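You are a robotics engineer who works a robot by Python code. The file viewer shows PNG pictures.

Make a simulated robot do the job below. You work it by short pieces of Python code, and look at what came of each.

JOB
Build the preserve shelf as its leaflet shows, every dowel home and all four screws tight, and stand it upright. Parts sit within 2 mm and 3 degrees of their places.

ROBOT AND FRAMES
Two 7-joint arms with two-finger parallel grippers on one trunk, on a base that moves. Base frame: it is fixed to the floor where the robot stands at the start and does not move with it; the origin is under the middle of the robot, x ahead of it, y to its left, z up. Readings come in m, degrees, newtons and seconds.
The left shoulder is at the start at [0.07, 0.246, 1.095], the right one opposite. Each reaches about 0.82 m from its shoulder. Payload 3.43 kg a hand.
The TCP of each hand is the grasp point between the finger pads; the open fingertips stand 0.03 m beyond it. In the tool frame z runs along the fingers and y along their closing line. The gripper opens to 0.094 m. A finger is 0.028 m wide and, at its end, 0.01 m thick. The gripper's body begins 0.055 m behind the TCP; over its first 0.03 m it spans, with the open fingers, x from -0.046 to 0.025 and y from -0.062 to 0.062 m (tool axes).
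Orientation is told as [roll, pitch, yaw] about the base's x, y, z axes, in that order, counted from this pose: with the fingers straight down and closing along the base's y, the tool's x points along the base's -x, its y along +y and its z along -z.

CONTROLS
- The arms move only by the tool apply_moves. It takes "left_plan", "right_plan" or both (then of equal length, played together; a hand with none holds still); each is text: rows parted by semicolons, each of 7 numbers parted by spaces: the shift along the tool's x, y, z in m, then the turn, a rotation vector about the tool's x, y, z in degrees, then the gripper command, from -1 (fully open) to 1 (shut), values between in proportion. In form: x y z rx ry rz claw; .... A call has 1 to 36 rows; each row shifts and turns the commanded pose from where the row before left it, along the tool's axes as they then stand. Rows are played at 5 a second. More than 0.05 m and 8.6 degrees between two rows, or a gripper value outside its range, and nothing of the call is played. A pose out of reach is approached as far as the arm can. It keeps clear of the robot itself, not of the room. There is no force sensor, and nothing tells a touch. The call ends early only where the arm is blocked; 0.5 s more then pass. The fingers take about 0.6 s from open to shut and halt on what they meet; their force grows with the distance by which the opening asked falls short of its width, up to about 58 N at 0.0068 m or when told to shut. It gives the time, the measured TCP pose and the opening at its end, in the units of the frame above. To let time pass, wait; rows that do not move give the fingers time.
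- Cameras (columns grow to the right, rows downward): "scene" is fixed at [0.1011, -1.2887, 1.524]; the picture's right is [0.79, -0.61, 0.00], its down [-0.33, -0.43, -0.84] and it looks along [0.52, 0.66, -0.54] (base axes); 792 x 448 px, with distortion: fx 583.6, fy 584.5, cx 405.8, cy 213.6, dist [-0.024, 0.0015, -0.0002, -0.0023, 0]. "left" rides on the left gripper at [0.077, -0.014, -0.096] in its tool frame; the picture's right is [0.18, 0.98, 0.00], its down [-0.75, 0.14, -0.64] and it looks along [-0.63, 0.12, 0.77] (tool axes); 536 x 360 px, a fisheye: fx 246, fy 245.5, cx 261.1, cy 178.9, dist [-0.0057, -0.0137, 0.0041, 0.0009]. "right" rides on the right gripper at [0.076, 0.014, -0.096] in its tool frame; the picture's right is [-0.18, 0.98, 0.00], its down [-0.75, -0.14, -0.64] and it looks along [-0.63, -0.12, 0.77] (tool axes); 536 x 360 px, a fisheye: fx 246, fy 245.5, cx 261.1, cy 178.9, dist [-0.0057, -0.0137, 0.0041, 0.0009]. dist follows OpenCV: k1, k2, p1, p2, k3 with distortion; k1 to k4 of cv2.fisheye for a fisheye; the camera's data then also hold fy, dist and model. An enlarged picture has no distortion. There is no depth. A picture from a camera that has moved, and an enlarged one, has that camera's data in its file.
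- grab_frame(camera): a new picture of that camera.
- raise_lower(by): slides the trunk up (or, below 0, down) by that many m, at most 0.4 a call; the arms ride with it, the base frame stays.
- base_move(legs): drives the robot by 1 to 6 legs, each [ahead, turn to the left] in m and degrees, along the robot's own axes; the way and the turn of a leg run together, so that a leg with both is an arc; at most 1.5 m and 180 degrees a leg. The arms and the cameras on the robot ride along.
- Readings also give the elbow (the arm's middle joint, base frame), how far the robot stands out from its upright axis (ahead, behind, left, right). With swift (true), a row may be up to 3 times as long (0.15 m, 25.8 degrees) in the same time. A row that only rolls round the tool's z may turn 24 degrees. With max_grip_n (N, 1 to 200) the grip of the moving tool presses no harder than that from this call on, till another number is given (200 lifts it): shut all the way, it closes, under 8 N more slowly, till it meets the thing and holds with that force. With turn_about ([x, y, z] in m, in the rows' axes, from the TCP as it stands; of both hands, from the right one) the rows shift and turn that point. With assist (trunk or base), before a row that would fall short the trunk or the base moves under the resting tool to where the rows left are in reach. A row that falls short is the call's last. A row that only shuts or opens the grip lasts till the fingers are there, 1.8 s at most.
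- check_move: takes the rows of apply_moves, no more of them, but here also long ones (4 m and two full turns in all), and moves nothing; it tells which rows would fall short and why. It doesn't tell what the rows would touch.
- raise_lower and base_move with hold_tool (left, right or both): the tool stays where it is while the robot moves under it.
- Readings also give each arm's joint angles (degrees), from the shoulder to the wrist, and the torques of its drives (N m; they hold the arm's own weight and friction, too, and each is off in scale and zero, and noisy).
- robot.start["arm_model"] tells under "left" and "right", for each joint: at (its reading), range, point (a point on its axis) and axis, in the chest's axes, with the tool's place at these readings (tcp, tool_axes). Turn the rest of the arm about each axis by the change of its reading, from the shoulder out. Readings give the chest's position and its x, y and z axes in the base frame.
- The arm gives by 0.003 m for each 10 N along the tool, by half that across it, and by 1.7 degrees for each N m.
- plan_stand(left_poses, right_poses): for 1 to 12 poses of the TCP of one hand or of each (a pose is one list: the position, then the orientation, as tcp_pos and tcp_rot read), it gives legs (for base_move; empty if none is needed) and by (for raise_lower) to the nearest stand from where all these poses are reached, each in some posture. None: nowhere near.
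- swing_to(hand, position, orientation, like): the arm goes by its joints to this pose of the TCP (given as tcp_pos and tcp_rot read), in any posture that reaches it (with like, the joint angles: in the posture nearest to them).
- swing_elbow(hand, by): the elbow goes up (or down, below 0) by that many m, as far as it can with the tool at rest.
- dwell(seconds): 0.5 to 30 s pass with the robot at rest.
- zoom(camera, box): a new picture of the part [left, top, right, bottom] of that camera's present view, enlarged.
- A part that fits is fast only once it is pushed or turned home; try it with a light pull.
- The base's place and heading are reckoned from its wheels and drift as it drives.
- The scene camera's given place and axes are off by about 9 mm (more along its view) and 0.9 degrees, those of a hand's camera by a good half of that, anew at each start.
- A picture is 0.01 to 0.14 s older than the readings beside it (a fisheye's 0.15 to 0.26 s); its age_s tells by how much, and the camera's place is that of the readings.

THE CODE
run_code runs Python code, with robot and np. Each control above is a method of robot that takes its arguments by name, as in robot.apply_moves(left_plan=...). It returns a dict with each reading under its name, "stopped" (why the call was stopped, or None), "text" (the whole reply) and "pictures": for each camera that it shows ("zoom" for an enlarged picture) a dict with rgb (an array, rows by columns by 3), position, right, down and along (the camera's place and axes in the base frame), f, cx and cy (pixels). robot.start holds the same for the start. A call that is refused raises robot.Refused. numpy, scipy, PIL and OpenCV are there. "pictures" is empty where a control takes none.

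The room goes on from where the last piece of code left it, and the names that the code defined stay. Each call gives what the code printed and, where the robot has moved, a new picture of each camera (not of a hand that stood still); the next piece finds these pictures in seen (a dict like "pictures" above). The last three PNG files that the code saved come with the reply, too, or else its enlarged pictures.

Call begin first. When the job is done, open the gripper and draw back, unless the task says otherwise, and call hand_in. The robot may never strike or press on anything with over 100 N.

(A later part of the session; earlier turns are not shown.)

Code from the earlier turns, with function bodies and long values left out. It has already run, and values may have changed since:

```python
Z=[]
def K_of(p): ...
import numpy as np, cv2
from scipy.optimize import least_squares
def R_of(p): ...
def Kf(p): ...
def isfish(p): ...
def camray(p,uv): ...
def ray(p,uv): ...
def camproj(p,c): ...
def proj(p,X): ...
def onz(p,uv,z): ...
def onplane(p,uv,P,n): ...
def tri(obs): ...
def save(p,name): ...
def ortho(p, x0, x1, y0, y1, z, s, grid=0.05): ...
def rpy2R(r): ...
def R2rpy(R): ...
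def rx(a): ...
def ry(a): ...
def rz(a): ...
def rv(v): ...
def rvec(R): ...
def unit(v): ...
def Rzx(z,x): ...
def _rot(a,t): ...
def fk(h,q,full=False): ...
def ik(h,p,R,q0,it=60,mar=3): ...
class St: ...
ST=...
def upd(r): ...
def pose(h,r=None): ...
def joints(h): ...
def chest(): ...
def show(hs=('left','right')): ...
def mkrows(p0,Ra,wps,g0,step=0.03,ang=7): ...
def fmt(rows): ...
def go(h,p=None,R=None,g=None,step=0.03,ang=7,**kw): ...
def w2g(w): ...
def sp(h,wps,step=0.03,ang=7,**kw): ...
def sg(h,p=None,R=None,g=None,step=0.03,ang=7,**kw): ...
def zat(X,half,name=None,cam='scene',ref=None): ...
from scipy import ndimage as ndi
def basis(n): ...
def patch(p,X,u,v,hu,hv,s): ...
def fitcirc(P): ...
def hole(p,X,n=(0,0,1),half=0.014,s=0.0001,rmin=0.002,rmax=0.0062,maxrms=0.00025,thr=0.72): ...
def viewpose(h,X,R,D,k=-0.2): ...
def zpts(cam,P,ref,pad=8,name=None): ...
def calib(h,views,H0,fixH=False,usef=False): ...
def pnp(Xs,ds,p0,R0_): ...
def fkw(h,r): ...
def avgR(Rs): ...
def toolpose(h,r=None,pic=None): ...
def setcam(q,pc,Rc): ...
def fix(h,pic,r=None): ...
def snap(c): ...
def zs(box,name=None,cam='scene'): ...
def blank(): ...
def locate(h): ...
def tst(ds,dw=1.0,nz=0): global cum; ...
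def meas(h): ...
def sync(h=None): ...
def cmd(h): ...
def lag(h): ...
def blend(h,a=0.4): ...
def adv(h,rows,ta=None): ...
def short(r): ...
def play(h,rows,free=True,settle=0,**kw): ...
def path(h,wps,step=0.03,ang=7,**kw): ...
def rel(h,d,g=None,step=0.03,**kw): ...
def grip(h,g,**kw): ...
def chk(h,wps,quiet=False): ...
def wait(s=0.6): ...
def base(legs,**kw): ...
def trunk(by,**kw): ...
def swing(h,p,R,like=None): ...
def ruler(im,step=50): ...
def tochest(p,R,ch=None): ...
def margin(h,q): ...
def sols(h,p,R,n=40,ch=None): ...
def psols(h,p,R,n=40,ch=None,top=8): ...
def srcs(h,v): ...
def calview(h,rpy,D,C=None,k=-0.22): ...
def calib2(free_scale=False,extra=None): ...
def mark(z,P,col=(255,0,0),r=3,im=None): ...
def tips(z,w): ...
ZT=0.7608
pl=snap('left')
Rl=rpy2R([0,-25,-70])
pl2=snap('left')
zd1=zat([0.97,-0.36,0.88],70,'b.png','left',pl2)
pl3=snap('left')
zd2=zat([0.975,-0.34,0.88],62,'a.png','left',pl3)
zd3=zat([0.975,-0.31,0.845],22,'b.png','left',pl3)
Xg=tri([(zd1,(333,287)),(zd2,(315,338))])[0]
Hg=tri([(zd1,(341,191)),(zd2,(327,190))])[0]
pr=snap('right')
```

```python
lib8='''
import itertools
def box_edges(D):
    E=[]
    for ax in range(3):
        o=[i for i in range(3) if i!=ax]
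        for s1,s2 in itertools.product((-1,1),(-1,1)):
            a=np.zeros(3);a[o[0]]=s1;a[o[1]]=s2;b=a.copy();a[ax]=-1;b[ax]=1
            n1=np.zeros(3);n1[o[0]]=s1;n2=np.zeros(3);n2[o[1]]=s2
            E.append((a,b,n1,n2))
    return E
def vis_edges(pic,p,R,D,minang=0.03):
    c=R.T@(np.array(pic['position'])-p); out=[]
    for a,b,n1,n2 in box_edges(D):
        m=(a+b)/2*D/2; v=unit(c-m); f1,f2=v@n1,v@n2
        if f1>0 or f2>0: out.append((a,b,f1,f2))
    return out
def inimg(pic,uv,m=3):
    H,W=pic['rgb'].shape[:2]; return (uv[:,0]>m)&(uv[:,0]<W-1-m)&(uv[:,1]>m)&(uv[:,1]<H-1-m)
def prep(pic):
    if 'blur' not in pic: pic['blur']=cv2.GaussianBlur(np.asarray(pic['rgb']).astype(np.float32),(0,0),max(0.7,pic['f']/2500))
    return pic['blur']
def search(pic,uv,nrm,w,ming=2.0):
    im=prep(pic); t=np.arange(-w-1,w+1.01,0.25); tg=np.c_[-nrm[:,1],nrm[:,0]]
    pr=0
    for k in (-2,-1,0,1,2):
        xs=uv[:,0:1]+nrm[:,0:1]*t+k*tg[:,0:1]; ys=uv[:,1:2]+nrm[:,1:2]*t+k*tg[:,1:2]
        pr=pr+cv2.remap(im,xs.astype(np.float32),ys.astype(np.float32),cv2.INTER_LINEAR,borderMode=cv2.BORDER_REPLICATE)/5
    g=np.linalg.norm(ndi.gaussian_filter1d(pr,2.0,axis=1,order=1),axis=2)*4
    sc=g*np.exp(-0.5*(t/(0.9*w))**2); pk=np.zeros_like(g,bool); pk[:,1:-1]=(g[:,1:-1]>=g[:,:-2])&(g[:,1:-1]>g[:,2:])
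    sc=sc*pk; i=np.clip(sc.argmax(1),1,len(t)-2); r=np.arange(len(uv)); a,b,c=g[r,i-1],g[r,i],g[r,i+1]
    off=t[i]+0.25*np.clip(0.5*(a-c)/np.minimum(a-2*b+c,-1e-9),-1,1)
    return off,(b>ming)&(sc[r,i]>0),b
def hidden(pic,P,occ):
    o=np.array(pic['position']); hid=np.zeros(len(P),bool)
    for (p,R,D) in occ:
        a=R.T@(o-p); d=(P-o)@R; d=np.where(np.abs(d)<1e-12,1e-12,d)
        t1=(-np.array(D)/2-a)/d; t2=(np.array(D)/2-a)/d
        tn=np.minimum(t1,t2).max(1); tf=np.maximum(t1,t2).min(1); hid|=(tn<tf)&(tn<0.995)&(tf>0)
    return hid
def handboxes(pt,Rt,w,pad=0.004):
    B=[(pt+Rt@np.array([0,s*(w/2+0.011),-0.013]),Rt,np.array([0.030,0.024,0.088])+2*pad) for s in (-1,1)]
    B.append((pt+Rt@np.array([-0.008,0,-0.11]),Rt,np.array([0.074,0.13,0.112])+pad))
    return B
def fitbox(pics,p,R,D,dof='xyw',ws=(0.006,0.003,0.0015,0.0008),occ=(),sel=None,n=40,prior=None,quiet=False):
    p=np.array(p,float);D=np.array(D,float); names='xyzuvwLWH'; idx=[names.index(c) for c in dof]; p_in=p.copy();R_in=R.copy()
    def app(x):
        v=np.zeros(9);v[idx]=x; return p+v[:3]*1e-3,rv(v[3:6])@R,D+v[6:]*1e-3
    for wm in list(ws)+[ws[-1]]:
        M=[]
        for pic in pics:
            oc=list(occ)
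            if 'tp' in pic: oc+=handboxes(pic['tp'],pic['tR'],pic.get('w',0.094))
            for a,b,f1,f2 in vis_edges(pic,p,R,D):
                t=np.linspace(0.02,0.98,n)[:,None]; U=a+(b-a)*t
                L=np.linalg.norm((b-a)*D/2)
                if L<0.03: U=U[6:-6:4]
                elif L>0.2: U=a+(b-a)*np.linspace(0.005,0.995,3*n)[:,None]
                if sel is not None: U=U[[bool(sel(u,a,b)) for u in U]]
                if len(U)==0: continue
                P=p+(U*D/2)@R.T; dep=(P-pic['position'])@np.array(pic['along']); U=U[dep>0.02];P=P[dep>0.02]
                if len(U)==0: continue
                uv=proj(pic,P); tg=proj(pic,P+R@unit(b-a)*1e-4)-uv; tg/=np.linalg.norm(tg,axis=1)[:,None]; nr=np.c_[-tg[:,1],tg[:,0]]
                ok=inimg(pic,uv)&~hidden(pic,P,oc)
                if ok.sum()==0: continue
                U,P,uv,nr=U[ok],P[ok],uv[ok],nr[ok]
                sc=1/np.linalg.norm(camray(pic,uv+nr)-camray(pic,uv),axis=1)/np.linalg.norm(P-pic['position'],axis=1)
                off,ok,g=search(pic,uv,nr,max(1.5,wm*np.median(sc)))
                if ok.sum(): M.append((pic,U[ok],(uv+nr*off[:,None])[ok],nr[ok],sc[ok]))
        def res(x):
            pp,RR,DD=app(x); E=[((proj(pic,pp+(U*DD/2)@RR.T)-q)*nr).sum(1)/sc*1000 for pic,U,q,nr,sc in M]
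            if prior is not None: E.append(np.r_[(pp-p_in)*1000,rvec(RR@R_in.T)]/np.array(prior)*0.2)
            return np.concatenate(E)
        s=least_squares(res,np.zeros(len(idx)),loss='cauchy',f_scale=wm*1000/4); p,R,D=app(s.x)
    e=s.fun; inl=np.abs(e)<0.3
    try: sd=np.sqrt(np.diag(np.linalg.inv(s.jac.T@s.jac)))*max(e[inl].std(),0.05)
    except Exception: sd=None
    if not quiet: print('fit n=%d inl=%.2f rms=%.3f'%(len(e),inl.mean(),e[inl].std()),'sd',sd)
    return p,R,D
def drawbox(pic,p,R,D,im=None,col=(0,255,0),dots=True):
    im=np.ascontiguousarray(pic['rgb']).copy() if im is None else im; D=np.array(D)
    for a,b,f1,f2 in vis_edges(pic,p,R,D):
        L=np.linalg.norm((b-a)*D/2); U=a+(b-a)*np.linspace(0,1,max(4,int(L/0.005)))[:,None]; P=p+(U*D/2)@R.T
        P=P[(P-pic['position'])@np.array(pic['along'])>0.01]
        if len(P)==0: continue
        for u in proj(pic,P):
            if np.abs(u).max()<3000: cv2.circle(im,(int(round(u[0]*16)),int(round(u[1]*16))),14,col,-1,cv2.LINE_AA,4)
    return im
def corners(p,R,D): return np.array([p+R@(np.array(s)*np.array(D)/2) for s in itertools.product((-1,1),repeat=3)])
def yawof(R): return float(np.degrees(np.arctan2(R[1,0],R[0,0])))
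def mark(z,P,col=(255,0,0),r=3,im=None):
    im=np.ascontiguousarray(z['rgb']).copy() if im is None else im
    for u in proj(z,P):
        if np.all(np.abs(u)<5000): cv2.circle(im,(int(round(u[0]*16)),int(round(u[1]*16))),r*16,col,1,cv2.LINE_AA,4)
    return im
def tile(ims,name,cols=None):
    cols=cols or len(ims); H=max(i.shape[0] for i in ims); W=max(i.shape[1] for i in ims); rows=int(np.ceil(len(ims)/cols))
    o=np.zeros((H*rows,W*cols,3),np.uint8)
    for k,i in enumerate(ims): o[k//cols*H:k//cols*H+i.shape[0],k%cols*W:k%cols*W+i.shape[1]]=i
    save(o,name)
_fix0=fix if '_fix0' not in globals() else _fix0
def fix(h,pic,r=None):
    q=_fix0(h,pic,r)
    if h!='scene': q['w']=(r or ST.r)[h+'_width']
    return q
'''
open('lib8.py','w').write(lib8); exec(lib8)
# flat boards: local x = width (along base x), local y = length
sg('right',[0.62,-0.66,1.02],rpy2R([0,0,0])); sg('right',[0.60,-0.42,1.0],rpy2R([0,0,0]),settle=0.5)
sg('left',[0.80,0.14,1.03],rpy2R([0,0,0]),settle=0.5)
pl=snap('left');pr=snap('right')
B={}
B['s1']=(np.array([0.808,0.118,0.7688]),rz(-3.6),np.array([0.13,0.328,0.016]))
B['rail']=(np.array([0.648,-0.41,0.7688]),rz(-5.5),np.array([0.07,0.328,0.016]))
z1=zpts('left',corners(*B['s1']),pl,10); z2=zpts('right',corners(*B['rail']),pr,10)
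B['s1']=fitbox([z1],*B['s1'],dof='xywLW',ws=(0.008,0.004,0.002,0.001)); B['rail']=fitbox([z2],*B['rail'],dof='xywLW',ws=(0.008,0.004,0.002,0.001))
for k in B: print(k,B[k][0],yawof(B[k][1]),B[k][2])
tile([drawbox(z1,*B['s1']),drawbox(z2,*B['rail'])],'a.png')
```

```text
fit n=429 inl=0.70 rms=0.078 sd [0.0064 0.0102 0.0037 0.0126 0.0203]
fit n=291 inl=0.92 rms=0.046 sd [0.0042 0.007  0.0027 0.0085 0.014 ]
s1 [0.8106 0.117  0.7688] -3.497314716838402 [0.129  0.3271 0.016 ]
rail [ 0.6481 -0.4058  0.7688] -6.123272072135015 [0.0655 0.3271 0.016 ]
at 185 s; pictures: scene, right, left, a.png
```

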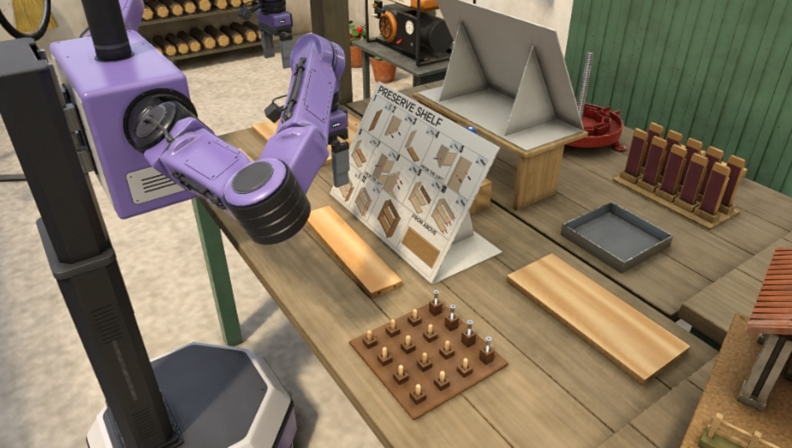

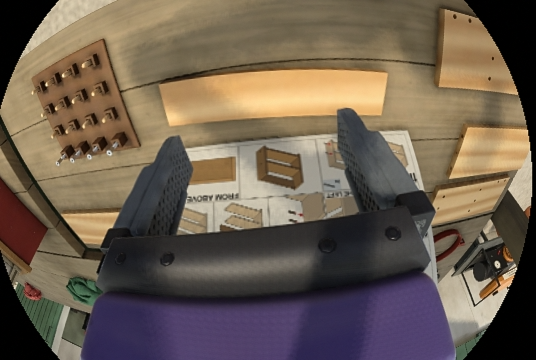

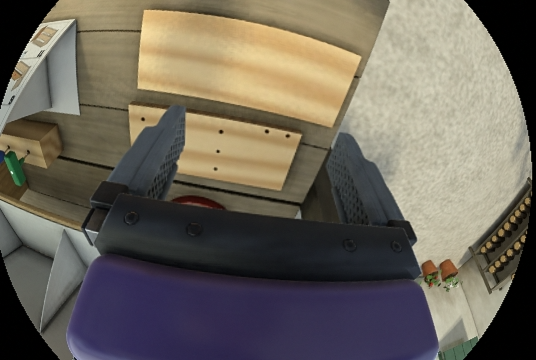

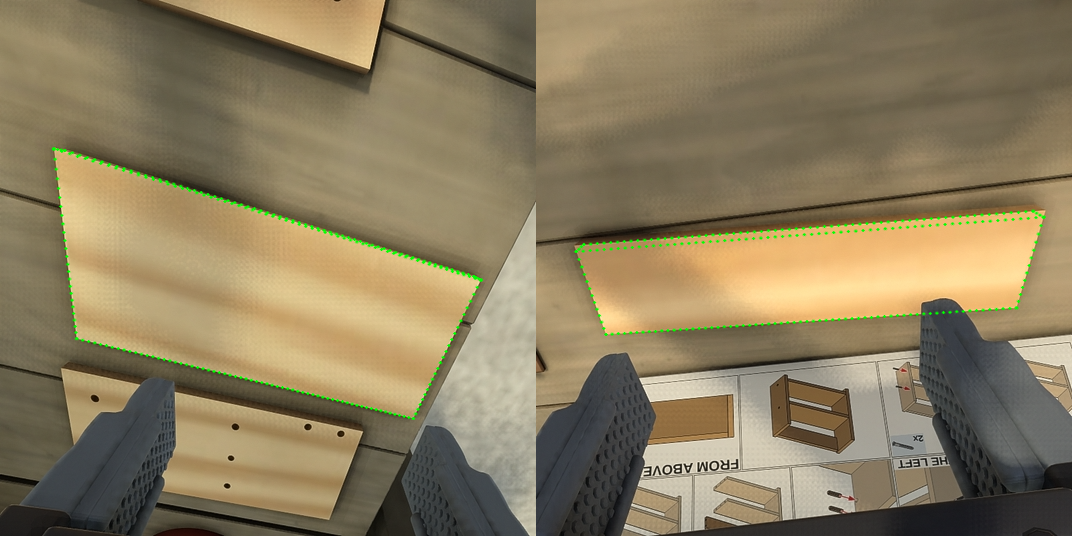

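```python
lib9='''
ZT=0.7608
DS=np.array([0.13,0.328,0.016]);DR=np.array([0.07,0.328,0.016]);DA=np.array([0.13,0.30,0.016])
def topsel(u,a,b): return a[2]>0 and b[2]>0
def flat(h,k,ws=(0.008,0.004,0.002,0.001),dof='xyw',name=None,occ=()):
    ref=snap(h); z=zpts(h,corners(*B[k]),ref,12)
    B[k]=fitbox([z],*B[k],dof=dof,ws=ws,sel=topsel,occ=occ); print(k,B[k][0],'yaw %.2f'%yawof(B[k][1]),B[k][2] if 'L' in dof else '')
    im=drawbox(z,*B[k])
    if name: save(im,name)
    return im
def down(yaw): return rpy2R([0,0,yaw])
'''
open('lib9.py','w').write(lib9); exec(lib9)
B['rail']=(B['rail'][0],B['rail'][1],DR); im=flat('right','rail',dof='xywLW')
B['rail']=(B['rail'][0],B['rail'][1],DR)
pr_,Rr,_=B['rail']; Rg=down(90+yawof(Rr))
sp('right',[(pr_+[-0.02,0,0.2],Rg,w2g(0.088)),(pr_+[0,0,0.075],Rg)],settle=0.5)
show(['right']); save(im,'a.png')
```

```text
fit n=263 inl=1.00 rms=0.044 sd [0.0043 0.0069 0.0027 0.0085 0.0138]
rail [ 0.6459 -0.4057  0.7688] yaw -6.12 [0.0698 0.3271 0.016 ]
right [0.6445, -0.407, 0.8426] [0.2, 0.2, 83.7] w 0.0881 q [106.4, 78.8, 60.6, 134.0, -68.9, -93.8, -3.2] el [0.4255, -0.6479, 1.1046]
base [0.3008, -0.1144, -2.7] chest [0.2967, -0.1146, 1.0949] t 189.9
at 190 s; pictures: scene, right, a.png
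```

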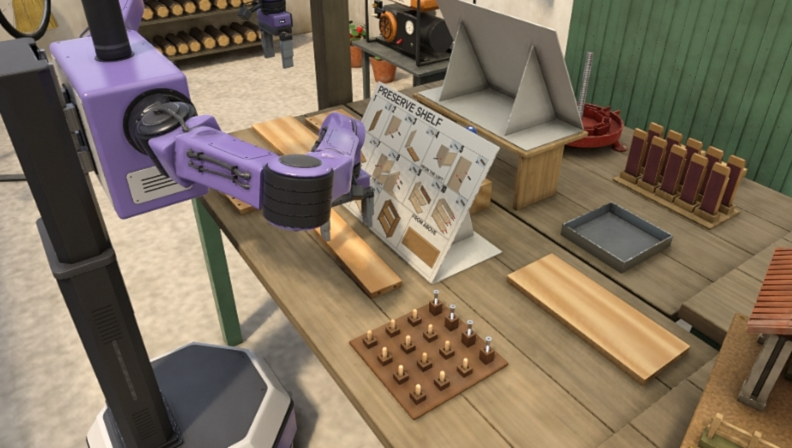

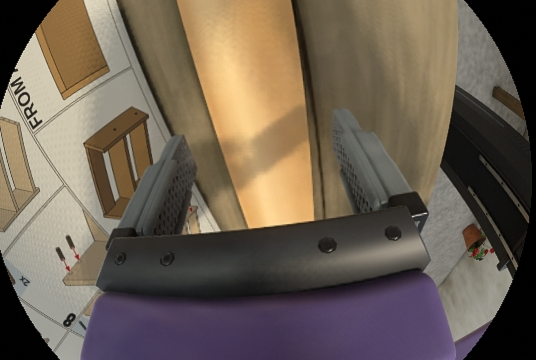

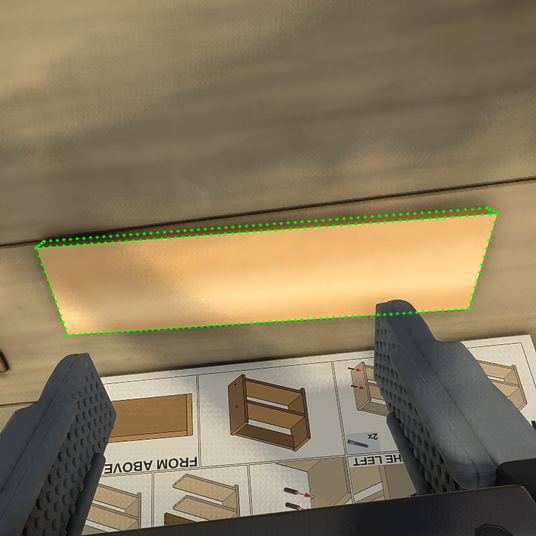

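```python
ZT=0.7603
sg('right',[pr_[0],pr_[1],ZT+0.033],step=0.012,settle=0.5); print(lag('right'))
grip('right',1,settle=0.5); print(ST.r['right_width'],lag('right'))
rel('right',[0,0,0.03],step=0.01,settle=0.5); print(ST.r['right_width'],lag('right'))
sp('right',[([0.63,-0.42,0.95],None),([0.60,-0.55,1.0],None)],settle=0.5); show(['right'])
```

```text
[-0.4126 -0.6042 -0.1596  0.0364 -0.0663  0.0846]
0.0698 [-0.5447 -0.751  -0.1643  0.0466 -0.0668  0.0357]
0.0698 [-1.0138  0.1265 -0.3317  0.0136 -0.0333  0.0562]
right [0.5983, -0.5495, 1.0] [0.2, 0.2, 83.7] w 0.0698 q [126.7, 104.7, 76.7, 129.5, -21.4, -148.9, 1.9] el [0.3108, -0.6502, 1.0551]
base [0.3008, -0.1144, -2.7] chest [0.2979, -0.115, 1.0898] t 198.0
at 198 s; pictures: scene, right
```

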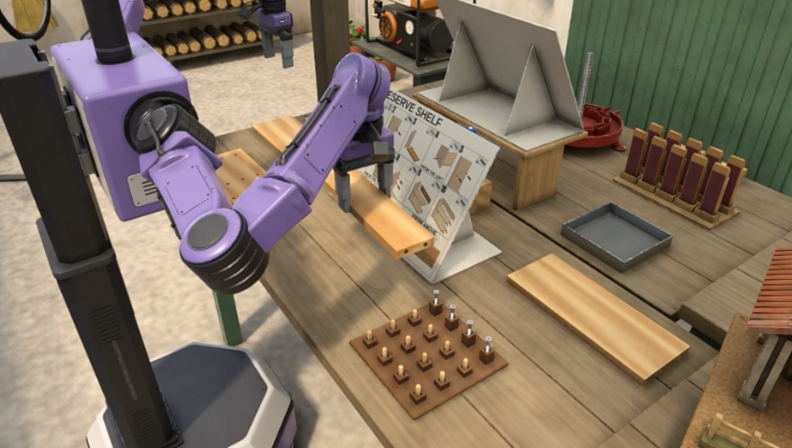

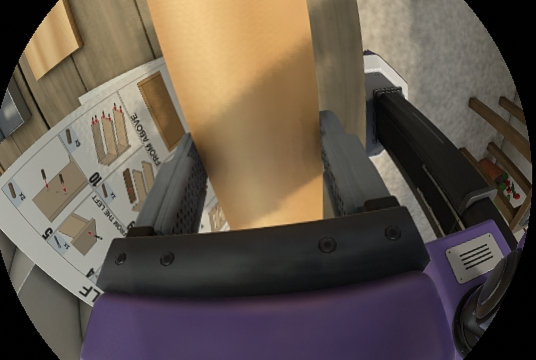

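```python
trunk(0.12)
sg('left',[0.64,0.06,1.0],down(0),settle=0.5)
B['A']=(np.array([0.5874,0.0123,ZT+0.008]),rz(-1.6),DA)
for k in B: B[k][0][2]=ZT+0.008
flat('left','A',name='a.png')
pa,Ra,_=B['A']
sg('left',[pa[0],pa[1],ZT+0.016+0.03+0.006],down(yawof(Ra)),step=0.02,settle=0.5); print(lag('left'),ST.r['left_joint torques'])
for i in range(5):
    rel('left',[0,0,-0.002],free=False,settle=0.5); print(cmd('left')[0][2],meas('left')[0][2],lag('left'),ST.r['left_joint torques'])
```

```text
chest [0.297, -0.1159, 1.2067]
fit n=320 inl=1.00 rms=0.054 sd [0.0036 0.0073 0.0023]
A [0.5918 0.0127 0.7683] yaw -1.61 
[-0.7187  0.4435 -0.731   0.0648 -0.1658 -0.0661] [10.74, 0.93, 5.34, 3.33, -0.04, 0.03, -0.04]
0.8107873245238667 0.8112944050312542 [-0.4234  0.5808 -0.5071  0.0536 -0.2283 -0.0411] [10.53, 0.53, 5.31, 3.13, -0.02, 0.0, -0.04]
0.8087873245238667 0.8092126299919872 [-0.1099  0.1069 -0.4253  0.04   -0.2095 -0.0761] [10.45, 0.59, 5.46, 3.08, -0.05, -0.01, -0.05]
0.8067873245238667 0.8069543695670883 [ 0.3987  0.7006 -0.167   0.0718 -0.1945 -0.0976] [10.58, 0.58, 5.36, 3.17, -0.05, 0.01, -0.04]
0.8047873245238667 0.8052567470644401 [ 0.5375  0.4798 -0.4694  0.0391 -0.206  -0.0377] [10.63, 0.62, 5.36, 3.25, -0.07, 0.03, -0.04]
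0.8027873245238667 0.8053516542896737 [ 0.0271  1.0765 -2.5643 -0.0546  0.0984 -0.0723] [9.29, 0.58, 4.58, 2.54, -0.09, 0.24, -0.07]
at 212 s; pictures: scene, right, left, a.png
```

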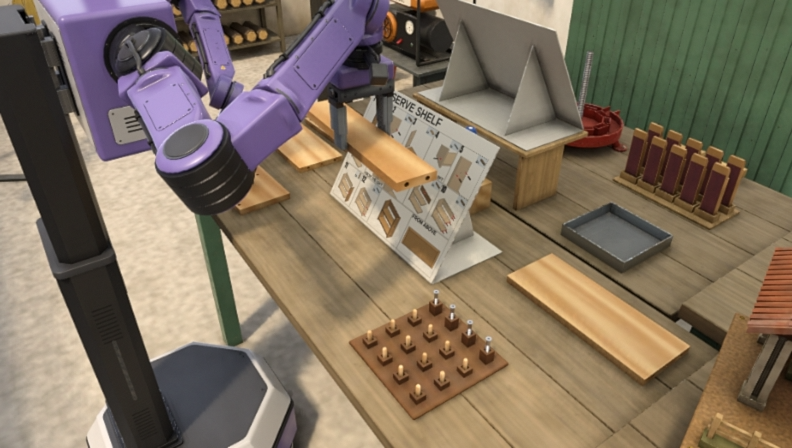

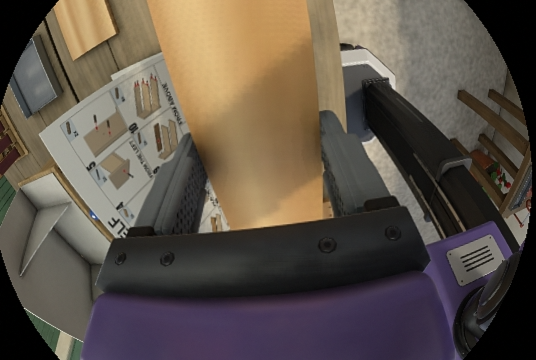

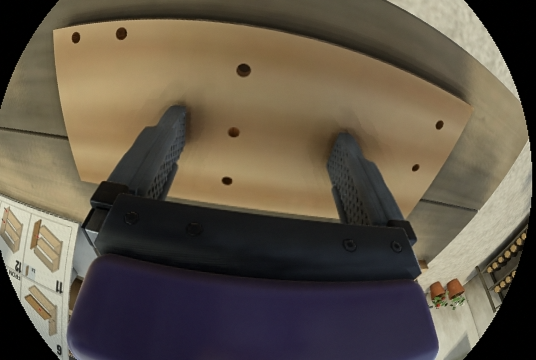

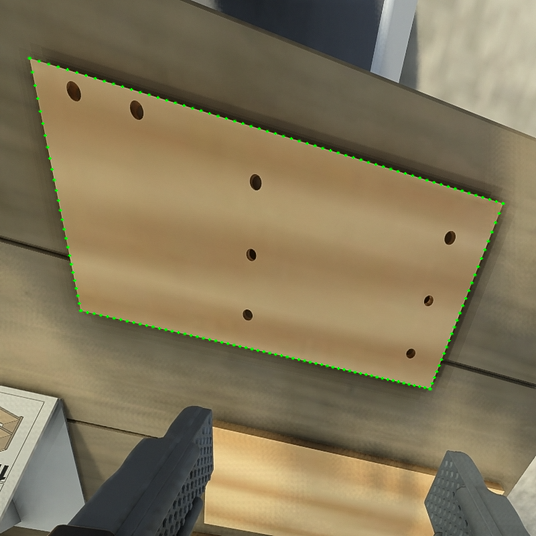

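```python
lib10='''
def tau(h): return np.array(ST.r[h+'_joint torques'],float)
def wrench(h,t0,off=(0,0,0),full=False):
    pp,RR,pts,axs=fk(h,joints(h),True); pp=pp+RR@np.array(off,float)
    J=np.c_[np.cross(axs,pp-pts),axs]; w=np.array([.3,.3,.3,.3,1,1,1])[:,None]
    d=-(tau(h)-t0)
    if full: s=np.linalg.lstsq(J*w,d*w[:,0],rcond=None)[0]; return np.r_[chest()[1]@s[:3],chest()[1]@s[3:]]
    return chest()[1]@np.linalg.lstsq(J[:,:3]*w,d*w[:,0],rcond=None)[0]
'''
open('lib10.py','w').write(lib10); exec(lib10)
t0=np.array([10.6,0.6,5.36,3.2,-0.05,0.02,-0.04]); print(wrench('left',t0))
rel('left',[0,0,-0.002],free=False,settle=0.5); print(wrench('left',t0),lag('left'))
d=unit([-0.058,-0.372,0])
rel('left',d*0.05,step=0.006,free=False,settle=0.5); print(lag('left'))
B['A']=(pa+d*0.05,Ra,DA)
pl=snap('left'); save(drawbox(pl,*B['A']),'a.png')
```

```text
[-0.0521  1.3662  6.0481]
[-0.2643  3.1831 11.8087] [ 0.0865  1.2022 -4.5527 -0.0447  0.0772 -0.111 ]
[ 0.4986  1.86   -4.8877 -0.0515  0.1113  0.0663]
at 215 s; pictures: scene, left, a.png
```

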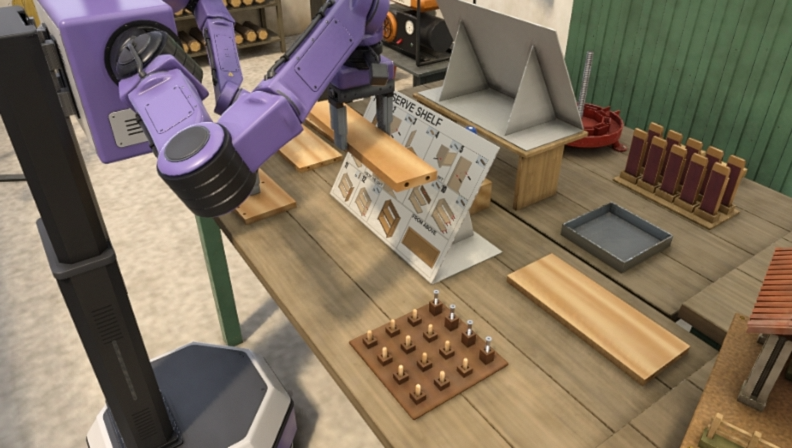

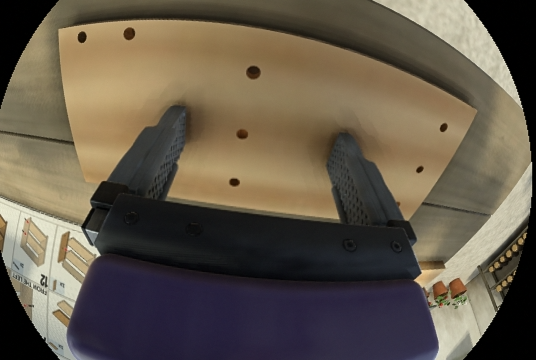

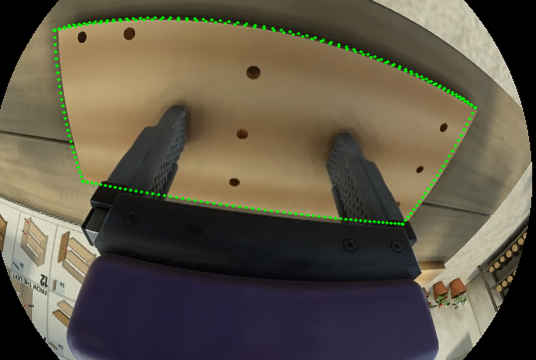

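```python
sp('left',[(cmd('left')[0]+d*0.19,None)],step=0.008,free=False,settle=0.5); print(lag('left'))
rel('left',[0,0,0.03],step=0.01)
B['A']=(pa+d*0.22,Ra,DA)
sg('left',[0.62,-0.13,0.97],down(0),settle=0.5)
flat('left','A',ws=(0.015,0.008,0.004,0.002,0.001),name='a.png'); show()
```

```text
STOPPED: stopped in row 5 (left hand): the arm was blocked; the commanded pose is now the measured one
SHORT/STOP: ['stopped in row 5 (left hand): the arm was blocked; the commanded pose is now the measured one']
[-0.0314 -0.4592  0.1043  0.0174  0.0231  0.0274]
fit n=140 inl=0.54 rms=0.119 sd [0.0252 0.0728 0.0193]
A [ 0.5486 -0.2111  0.7683] yaw -3.56 
left [0.621, -0.1292, 0.9686] [0.1, -0.1, -0.2] w 0.0941 q [107.4, 18.7, 67.7, 122.2, -61.5, -79.9, 124.4] el [0.6545, 0.1791, 1.2801]
right [0.5982, -0.5509, 1.12] [0.2, 0.2, 83.7] w 0.0698 q [123.8, 104.5, 79.4, 129.4, -22.0, -147.5, 0.7] el [0.3076, -0.6511, 1.1801]
base [0.3008, -0.1144, -2.7] chest [0.297, -0.1156, 1.2094] t 220.2
at 220 s; pictures: scene, left, a.png
```

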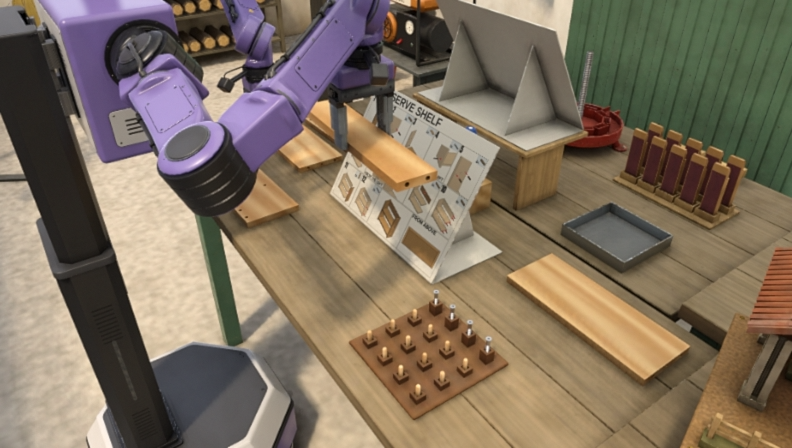

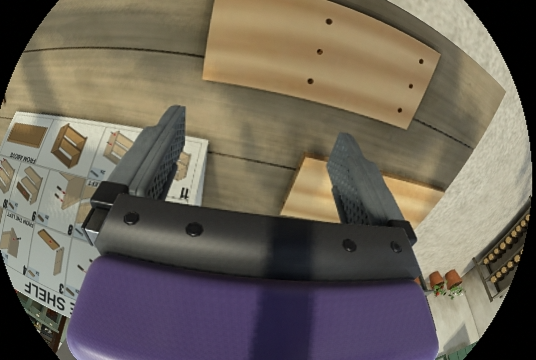

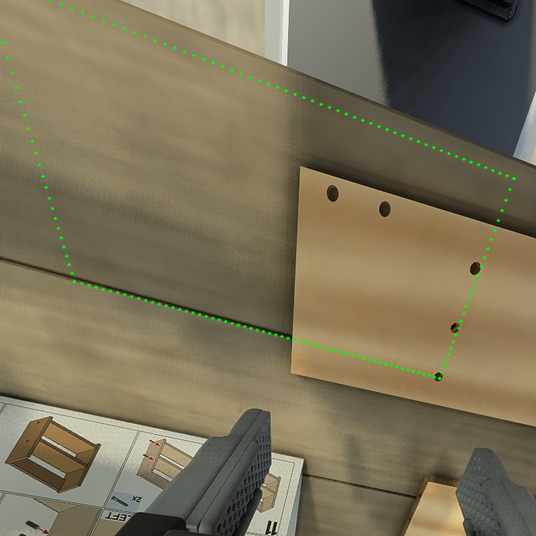

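```python
def upd(r):
    if 'left_tcp_pos' in r: ST.r=r
    ST.log.append(r['text'][:600]); ST.log=ST.log[-40:]
    if r.get('stopped'): print('STOPPED:',r['stopped'],'|',[l for l in r['text'].split(chr(10)) if ':' not in l[:32] or 'stop' in l])
    return r
def guess(pic,uvs,D):
    P=onz(pic,uvs,ZT+0.016); print(P); return P
pl=snap('left'); P=onz(pl,[(320,51),(411,86)],ZT+0.016); print(P)
ua=unit(P[0]-P[1]); yaw=np.degrees(np.arctan2(ua[1],ua[0]))+90
B['A']=(P[0]-0.018*ua-[0,0,0.008],rz(yaw),DA)
sg('left',[0.61,0.0,0.99],down(0),settle=0.5)
flat('left','A',name='a.png')
pa,Ra,_=B['A']
Rg=down(-90+yawof(Ra))
st=pa+Ra[:,1]*(0.15+0.014+0.008); st[2]=ZT+0.033
en=np.array([0.538,-0.36,0])+rz(-3.0)[:,1]*(0.15+0.014); en[2]=st[2]
print(st,en)
chk('left',[(st+[0,0,0.06],Rg),(st,Rg),(en,down(-93))])
```

```text
[[ 0.5808 -0.0654  0.7763]
 [ 0.586   0.0751  0.7763]]
fit n=320 inl=1.00 rms=0.029 sd [0.0033 0.0061 0.0021]
A [ 0.5825 -0.0483  0.7683] yaw -1.84 
[0.588  0.1236 0.7933] [ 0.5466 -0.1962  0.7933]
left hand would fall short: row 4, 5, 6, 7 (row 4: joint 4 at its end (1 is at the shoulder); short by 0.019 m and 10.0 degrees; another posture of the arm reaches the last pose; with assist the robot looks for a place from which the rows are in reach)
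at 223 s; pictures: scene, left, a.png
```

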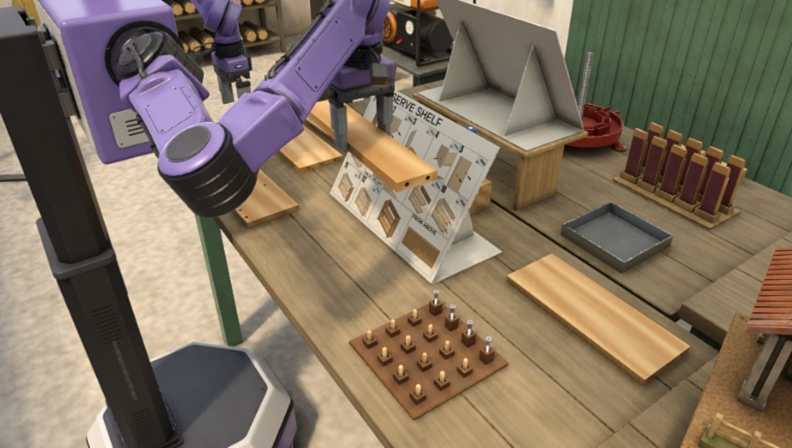

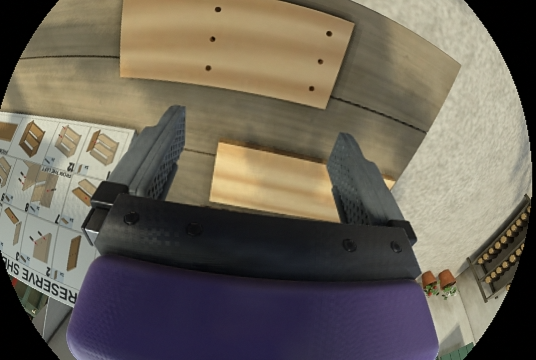

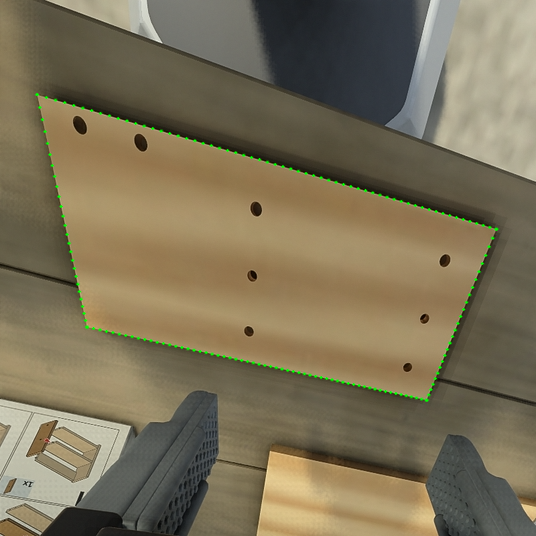

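```python
wps=[([0.61,0.0,0.85],Rg),(st+[0,0,0.05],Rg),(st,Rg,None,0.012)]
mid=st+(en-st)*0.5
if chk('left',wps+[(mid,down(-93)),(en,down(-93))]):
    path('left',wps,settle=0.5); print(lag('left'))
    path('left',[(mid,down(-93))],step=0.01,settle=0.5); print(lag('left'))
show(['left'])
```

```text
every row is in reach
[ 0.8204 -0.1145 -0.3252 -0.0615 -0.052   0.0792]
[-0.1322  0.1147 -0.1937 -0.0026 -0.2246 -0.1281]
left [0.5675, -0.036, 0.7938] [-0.4, 0.0, -92.8] w 0.0941 q [77.6, 33.9, 56.1, 126.5, -103.1, -77.4, 35.3] el [0.6266, 0.2551, 1.1365]
base [0.3008, -0.1144, -2.7] chest [0.2969, -0.1162, 1.2078] t 233.1
at 233 s; pictures: scene, left
```

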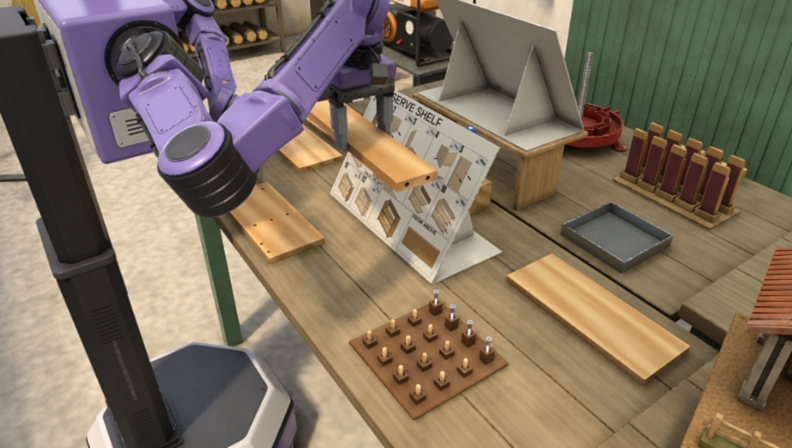

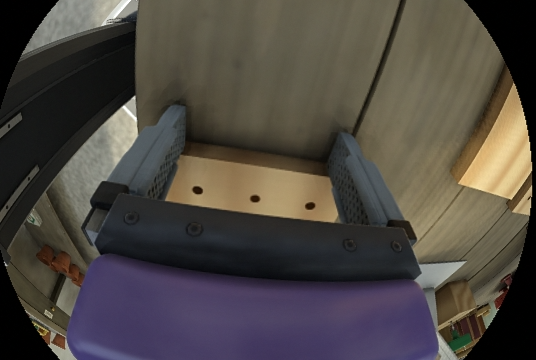

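```python
path('left',[(en,down(-93))],step=0.01,settle=0.3)
sp('left',[(en+[0,0.015,0],None,None,0.01),(en+[0.0,0.03,0.07],None),([0.66,-0.02,0.92],down(-45)),([0.80,0.14,1.0],down(0))],settle=0.5)
B['A']=(np.array([0.538,-0.36,ZT+0.008]),rz(-3),DA)
B['s1']=(B['s1'][0],B['s1'][1],DS)
flat('left','s1',name='a.png')
ps,Rs,_=B['s1']
ZTOUCH=0.8053
sp('left',[([ps[0]-0.02,ps[1],ZTOUCH+0.008],down(yawof(Rs)))],step=0.02,settle=0.5); t0=tau('left')
rel('left',[0,0,-0.0105],step=0.003,free=False,settle=0.5); print(wrench('left',t0),lag('left'))
rel('left',-Rs[:,0]*0.05,step=0.005,free=False,settle=0.5); print(lag('left'))
```

```text
Traceback (most recent call last):
  File "code34", line 1, in <module>
    path('left',[(en,down(-93))],step=0.01,settle=0.3)
    ~~~~^^^^^^^^^^^^^^^^^^^^^^^^^^^^^^^^^^^^^^^^^^^^^^
Refused: 0.3 is not a number from 0.5 to 30
at 237 s; pictures: scene, left
```

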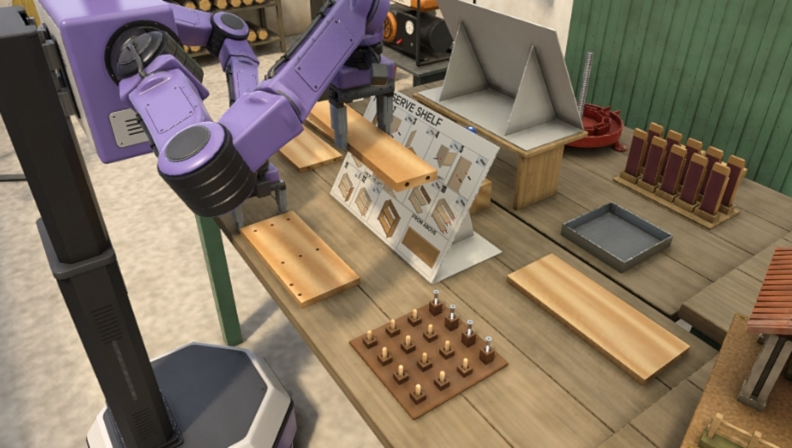

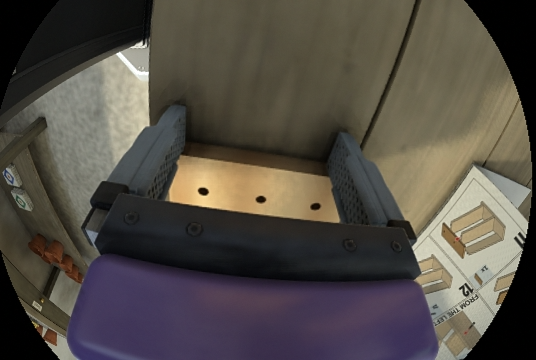

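```python
sp('left',[(en+[0,0.015,0],None,None,0.01),(en+[0.0,0.03,0.07],None),([0.66,-0.02,0.92],down(-45)),([0.80,0.14,1.0],down(0))],settle=0.5)
B['A']=(np.array([0.538,-0.36,ZT+0.008]),rz(-3),DA)
B['s1']=(B['s1'][0],B['s1'][1],DS)
flat('left','s1',name='a.png')
ps,Rs,_=B['s1']
ZTOUCH=0.8053
sp('left',[([ps[0]-0.02,ps[1],ZTOUCH+0.008],down(yawof(Rs)))],step=0.02,settle=0.5); t0=tau('left')
rel('left',[0,0,-0.0105],step=0.003,free=False,settle=0.5); print(wrench('left',t0),lag('left'))
rel('left',-Rs[:,0]*0.05,step=0.005,free=False,settle=0.5); print(lag('left'))
```

```text
fit n=274 inl=1.00 rms=0.113 sd [0.0113 0.0152 0.0068]
s1 [0.8098 0.1167 0.7683] yaw -3.56 
[ 0.2828 -0.112   5.1964] [-0.7599  1.0165 -2.28    0.0706  0.0601 -0.0245]
[-0.9887  1.0647 -2.5291  0.0187  0.1083 -0.0266]
at 250 s; pictures: scene, left, a.png
```

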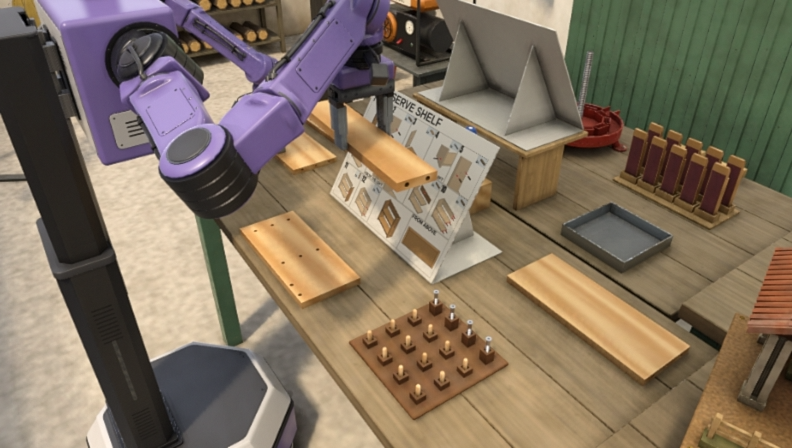

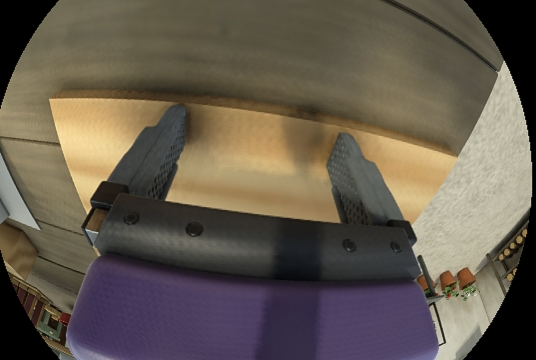

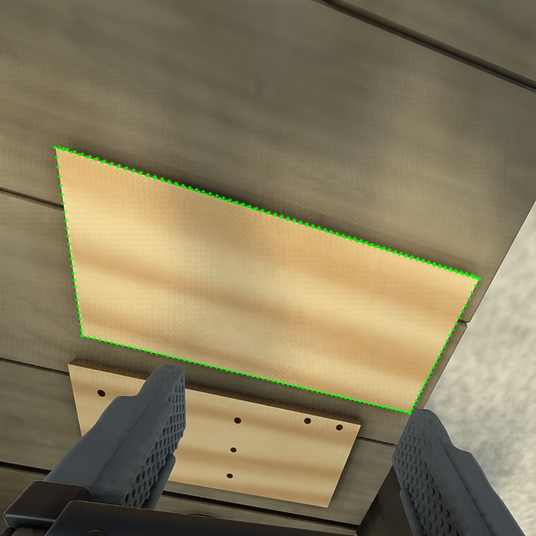

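```python
rel('left',[0,0,0.03],step=0.01)
sg('left',[0.86,0.13,1.02],down(0),settle=0.5)
B['s1']=(ps-Rs[:,0]*0.02,Rs,DS)
im1=flat('left','s1',ws=(0.012,0.006,0.003,0.001))
B['B']=(np.array([0.966,0.078,ZT+0.008]),rz(-1.8),DA)
im2=flat('left','B')
tile([im1,im2],'a.png')
print(corners(*B['s1'])[1::2],corners(*B['B'])[1::2])
```

```text
fit n=320 inl=1.00 rms=0.104 sd [0.0069 0.0284 0.0041]
s1 [0.7888 0.1191 0.7683] yaw -2.63 
fit n=253 inl=1.00 rms=0.079 sd [0.0068 0.014  0.0046]
B [0.9667 0.0772 0.7683] yaw -2.57 
[[ 0.7163 -0.0418  0.7763]
 [ 0.7314  0.2859  0.7763]
 [ 0.8462 -0.0477  0.7763]
 [ 0.8612  0.2799  0.7763]] [[ 0.895  -0.0697  0.7763]
 [ 0.9084  0.23    0.7763]
 [ 1.0249 -0.0756  0.7763]
 [ 1.0383  0.2241  0.7763]]
at 253 s; pictures: scene, left, a.png
```

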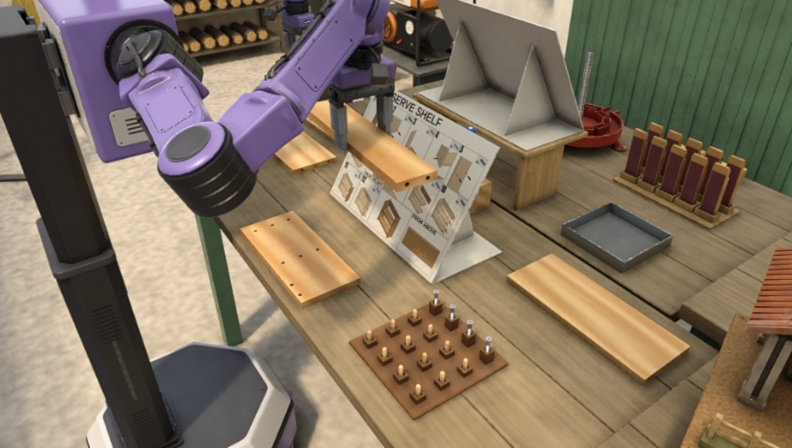

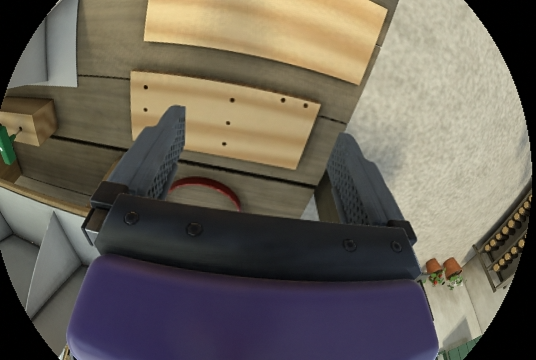

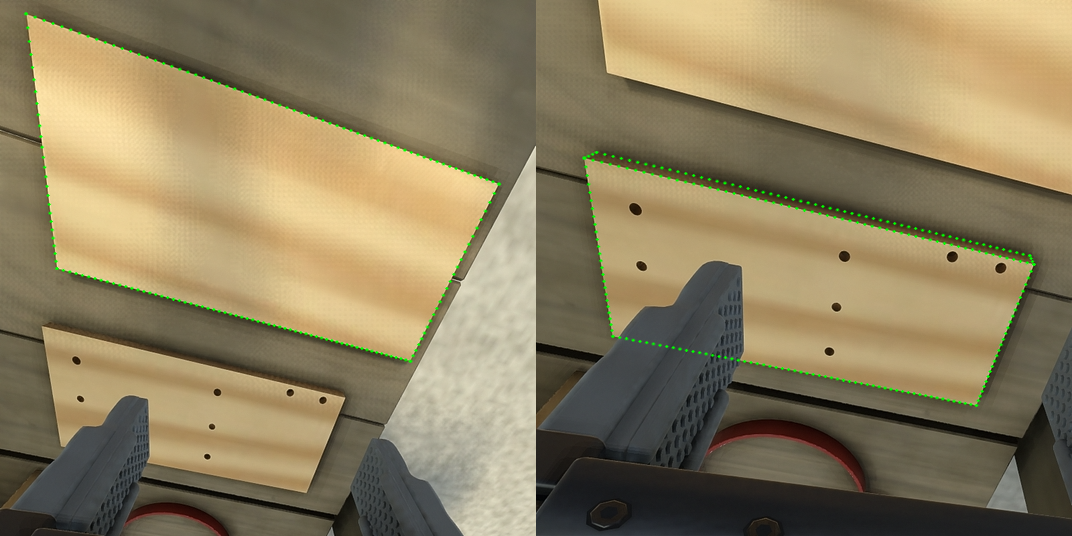

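```python
ps,Rs,_=B['s1']
st=ps+Rs[:,0]*(0.065+0.023); st[2]=ZT+0.033
en=np.array([0.53,0.105,0])+rz(-3.4)[:,0]*(0.065+0.014); en[2]=st[2]
wps=[(st+[0,0,0.05],down(yawof(Rs))),(st,None,None,0.012)]
if chk('left',wps+[(en,down(-3.4))]):
    path('left',wps,settle=0.5); print(lag('left'))
    path('left',[(en,down(-3.4))],step=0.012,settle=0.5); print(lag('left'))
pl=snap('left'); save(ortho(pl,0.40,0.65,-0.15,0.35,ZT,0.0005,0.025),'a.png')
```

```text
every row is in reach
[ 0.4172 -0.5758  0.9032  0.0173  0.1501  0.1484]
[-0.3116  0.3669 -0.138  -0.0269  0.1378 -0.0504]
at 263 s; pictures: scene, left, a.png
```

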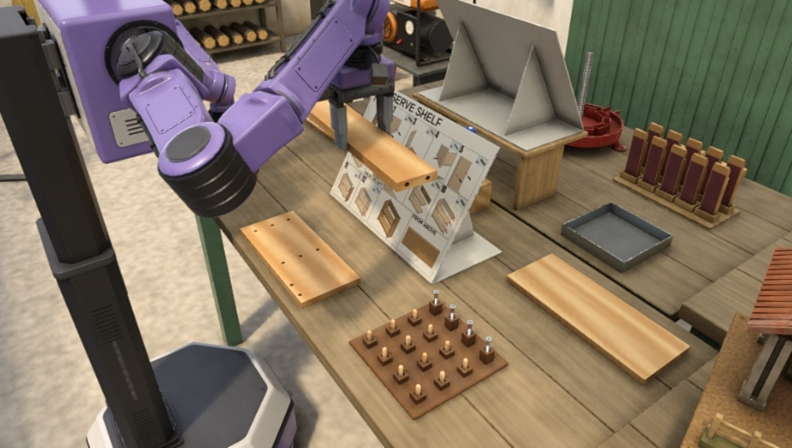

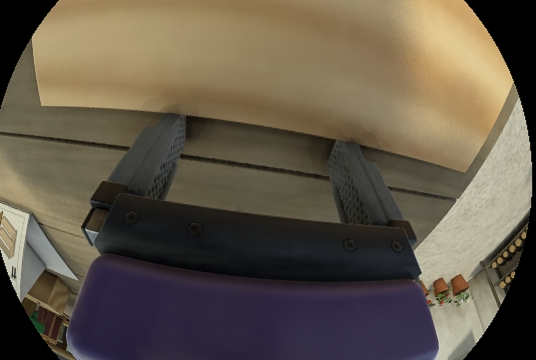

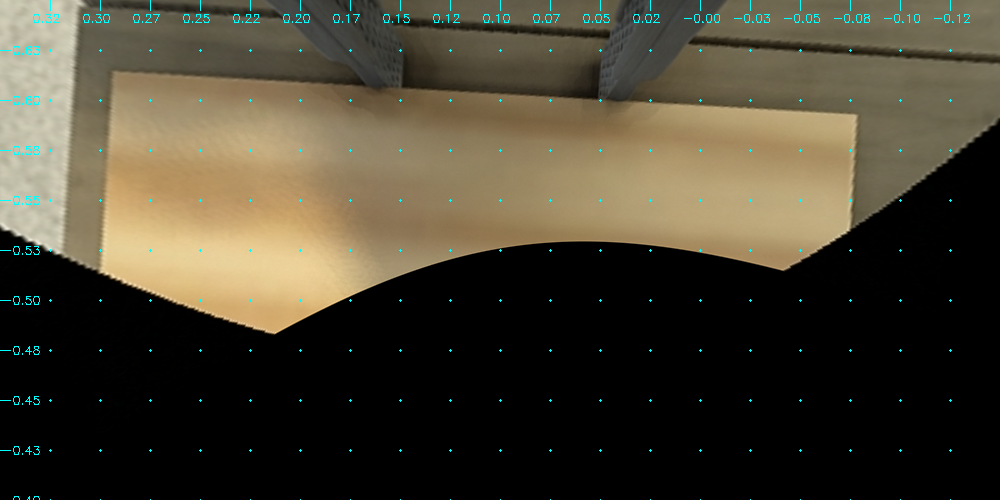

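```python
rel('left',-rz(-3.4)[:,0]*0.022,step=0.006,settle=0.5)
sp('left',[(cmd('left')[0]+[0.01,0,0],None,None,0.01),(cmd('left')[0]+[0.03,0,0.05],None),([0.78,0.08,0.95],rpy2R([0,-25,-2.6]))])
B['s1']=(np.array([0.508,0.107,ZT+0.008]),rz(-3.4),DS)
trunk(-0.08)
pb,Rb,_=B['B']; Rg=rpy2R([0,-28,yawof(Rb)])
low=Rg@np.array([0.014,0,0.03])
st=pb+Rb[:,0]*(0.065+0.02); st[2]=ZT+0.003; st=st-low
en=np.array([0.80,0.085,0])+rz(-3.4)[:,0]*(0.065+0.006); en[2]=ZT+0.003; en=en-low
print(st,en)
wps=[(st+[0,0,0.05],Rg),(st,None,None,0.012)]
ok=chk('left',wps+[(en,None)])
```

```text
chest [0.2966, -0.116, 1.1284]
[1.0498 0.0735 0.7964] [0.8692 0.0809 0.7964]
every row is in reach
at 270 s; pictures: scene, right, left
```

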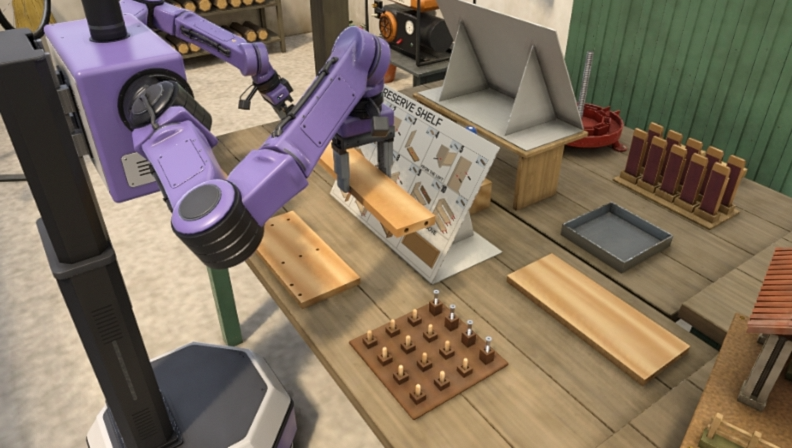

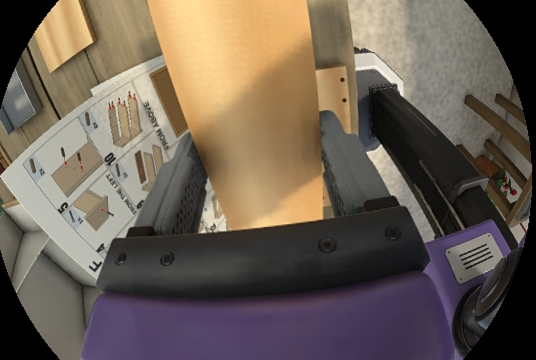

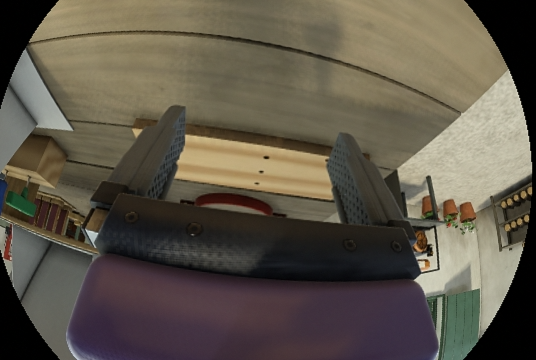

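```python
st=st-Rb[:,0]*0.005
path('left',[(st+[-0.01,0,0.06],Rg)],settle=0.5)
pl=snap('left'); 
P=[st+Rg@np.array([x,s*0.052,0.03]) for x in (-.014,.014) for s in (-1,1)]
im=mark(pl,P,im=drawbox(pl,*B['B'])); save(im,'a.png')
path('left',[(st+[0,0,0.02],None),(st,None,None,0.008)],settle=0.5); print(lag('left'))
path('left',[(en,rpy2R([0,-28,-3.4]))],step=0.012,settle=0.5); print(lag('left'))
sp('left',[(en+[0.01,0,0],None,None,0.01),(en+[0.01,0,0.06],None),([0.80,0.12,1.0],down(0))],settle=0.5)
B['B']=(np.array([0.80,0.085,ZT+0.008]),rz(-3.4),DA); flat('left','B',name='b.png')
```

```text
[-0.2335 -0.103  -0.8929  0.0711  0.0484 -0.0201]
[ 0.1347  0.3192 -0.3386 -0.1474  0.2047 -0.1949]
fit n=289 inl=0.55 rms=0.094 sd [0.0114 0.0191 0.0074]
B [0.7998 0.0837 0.7683] yaw -3.26
at 282 s; pictures: scene, left, a.png, b.png
```

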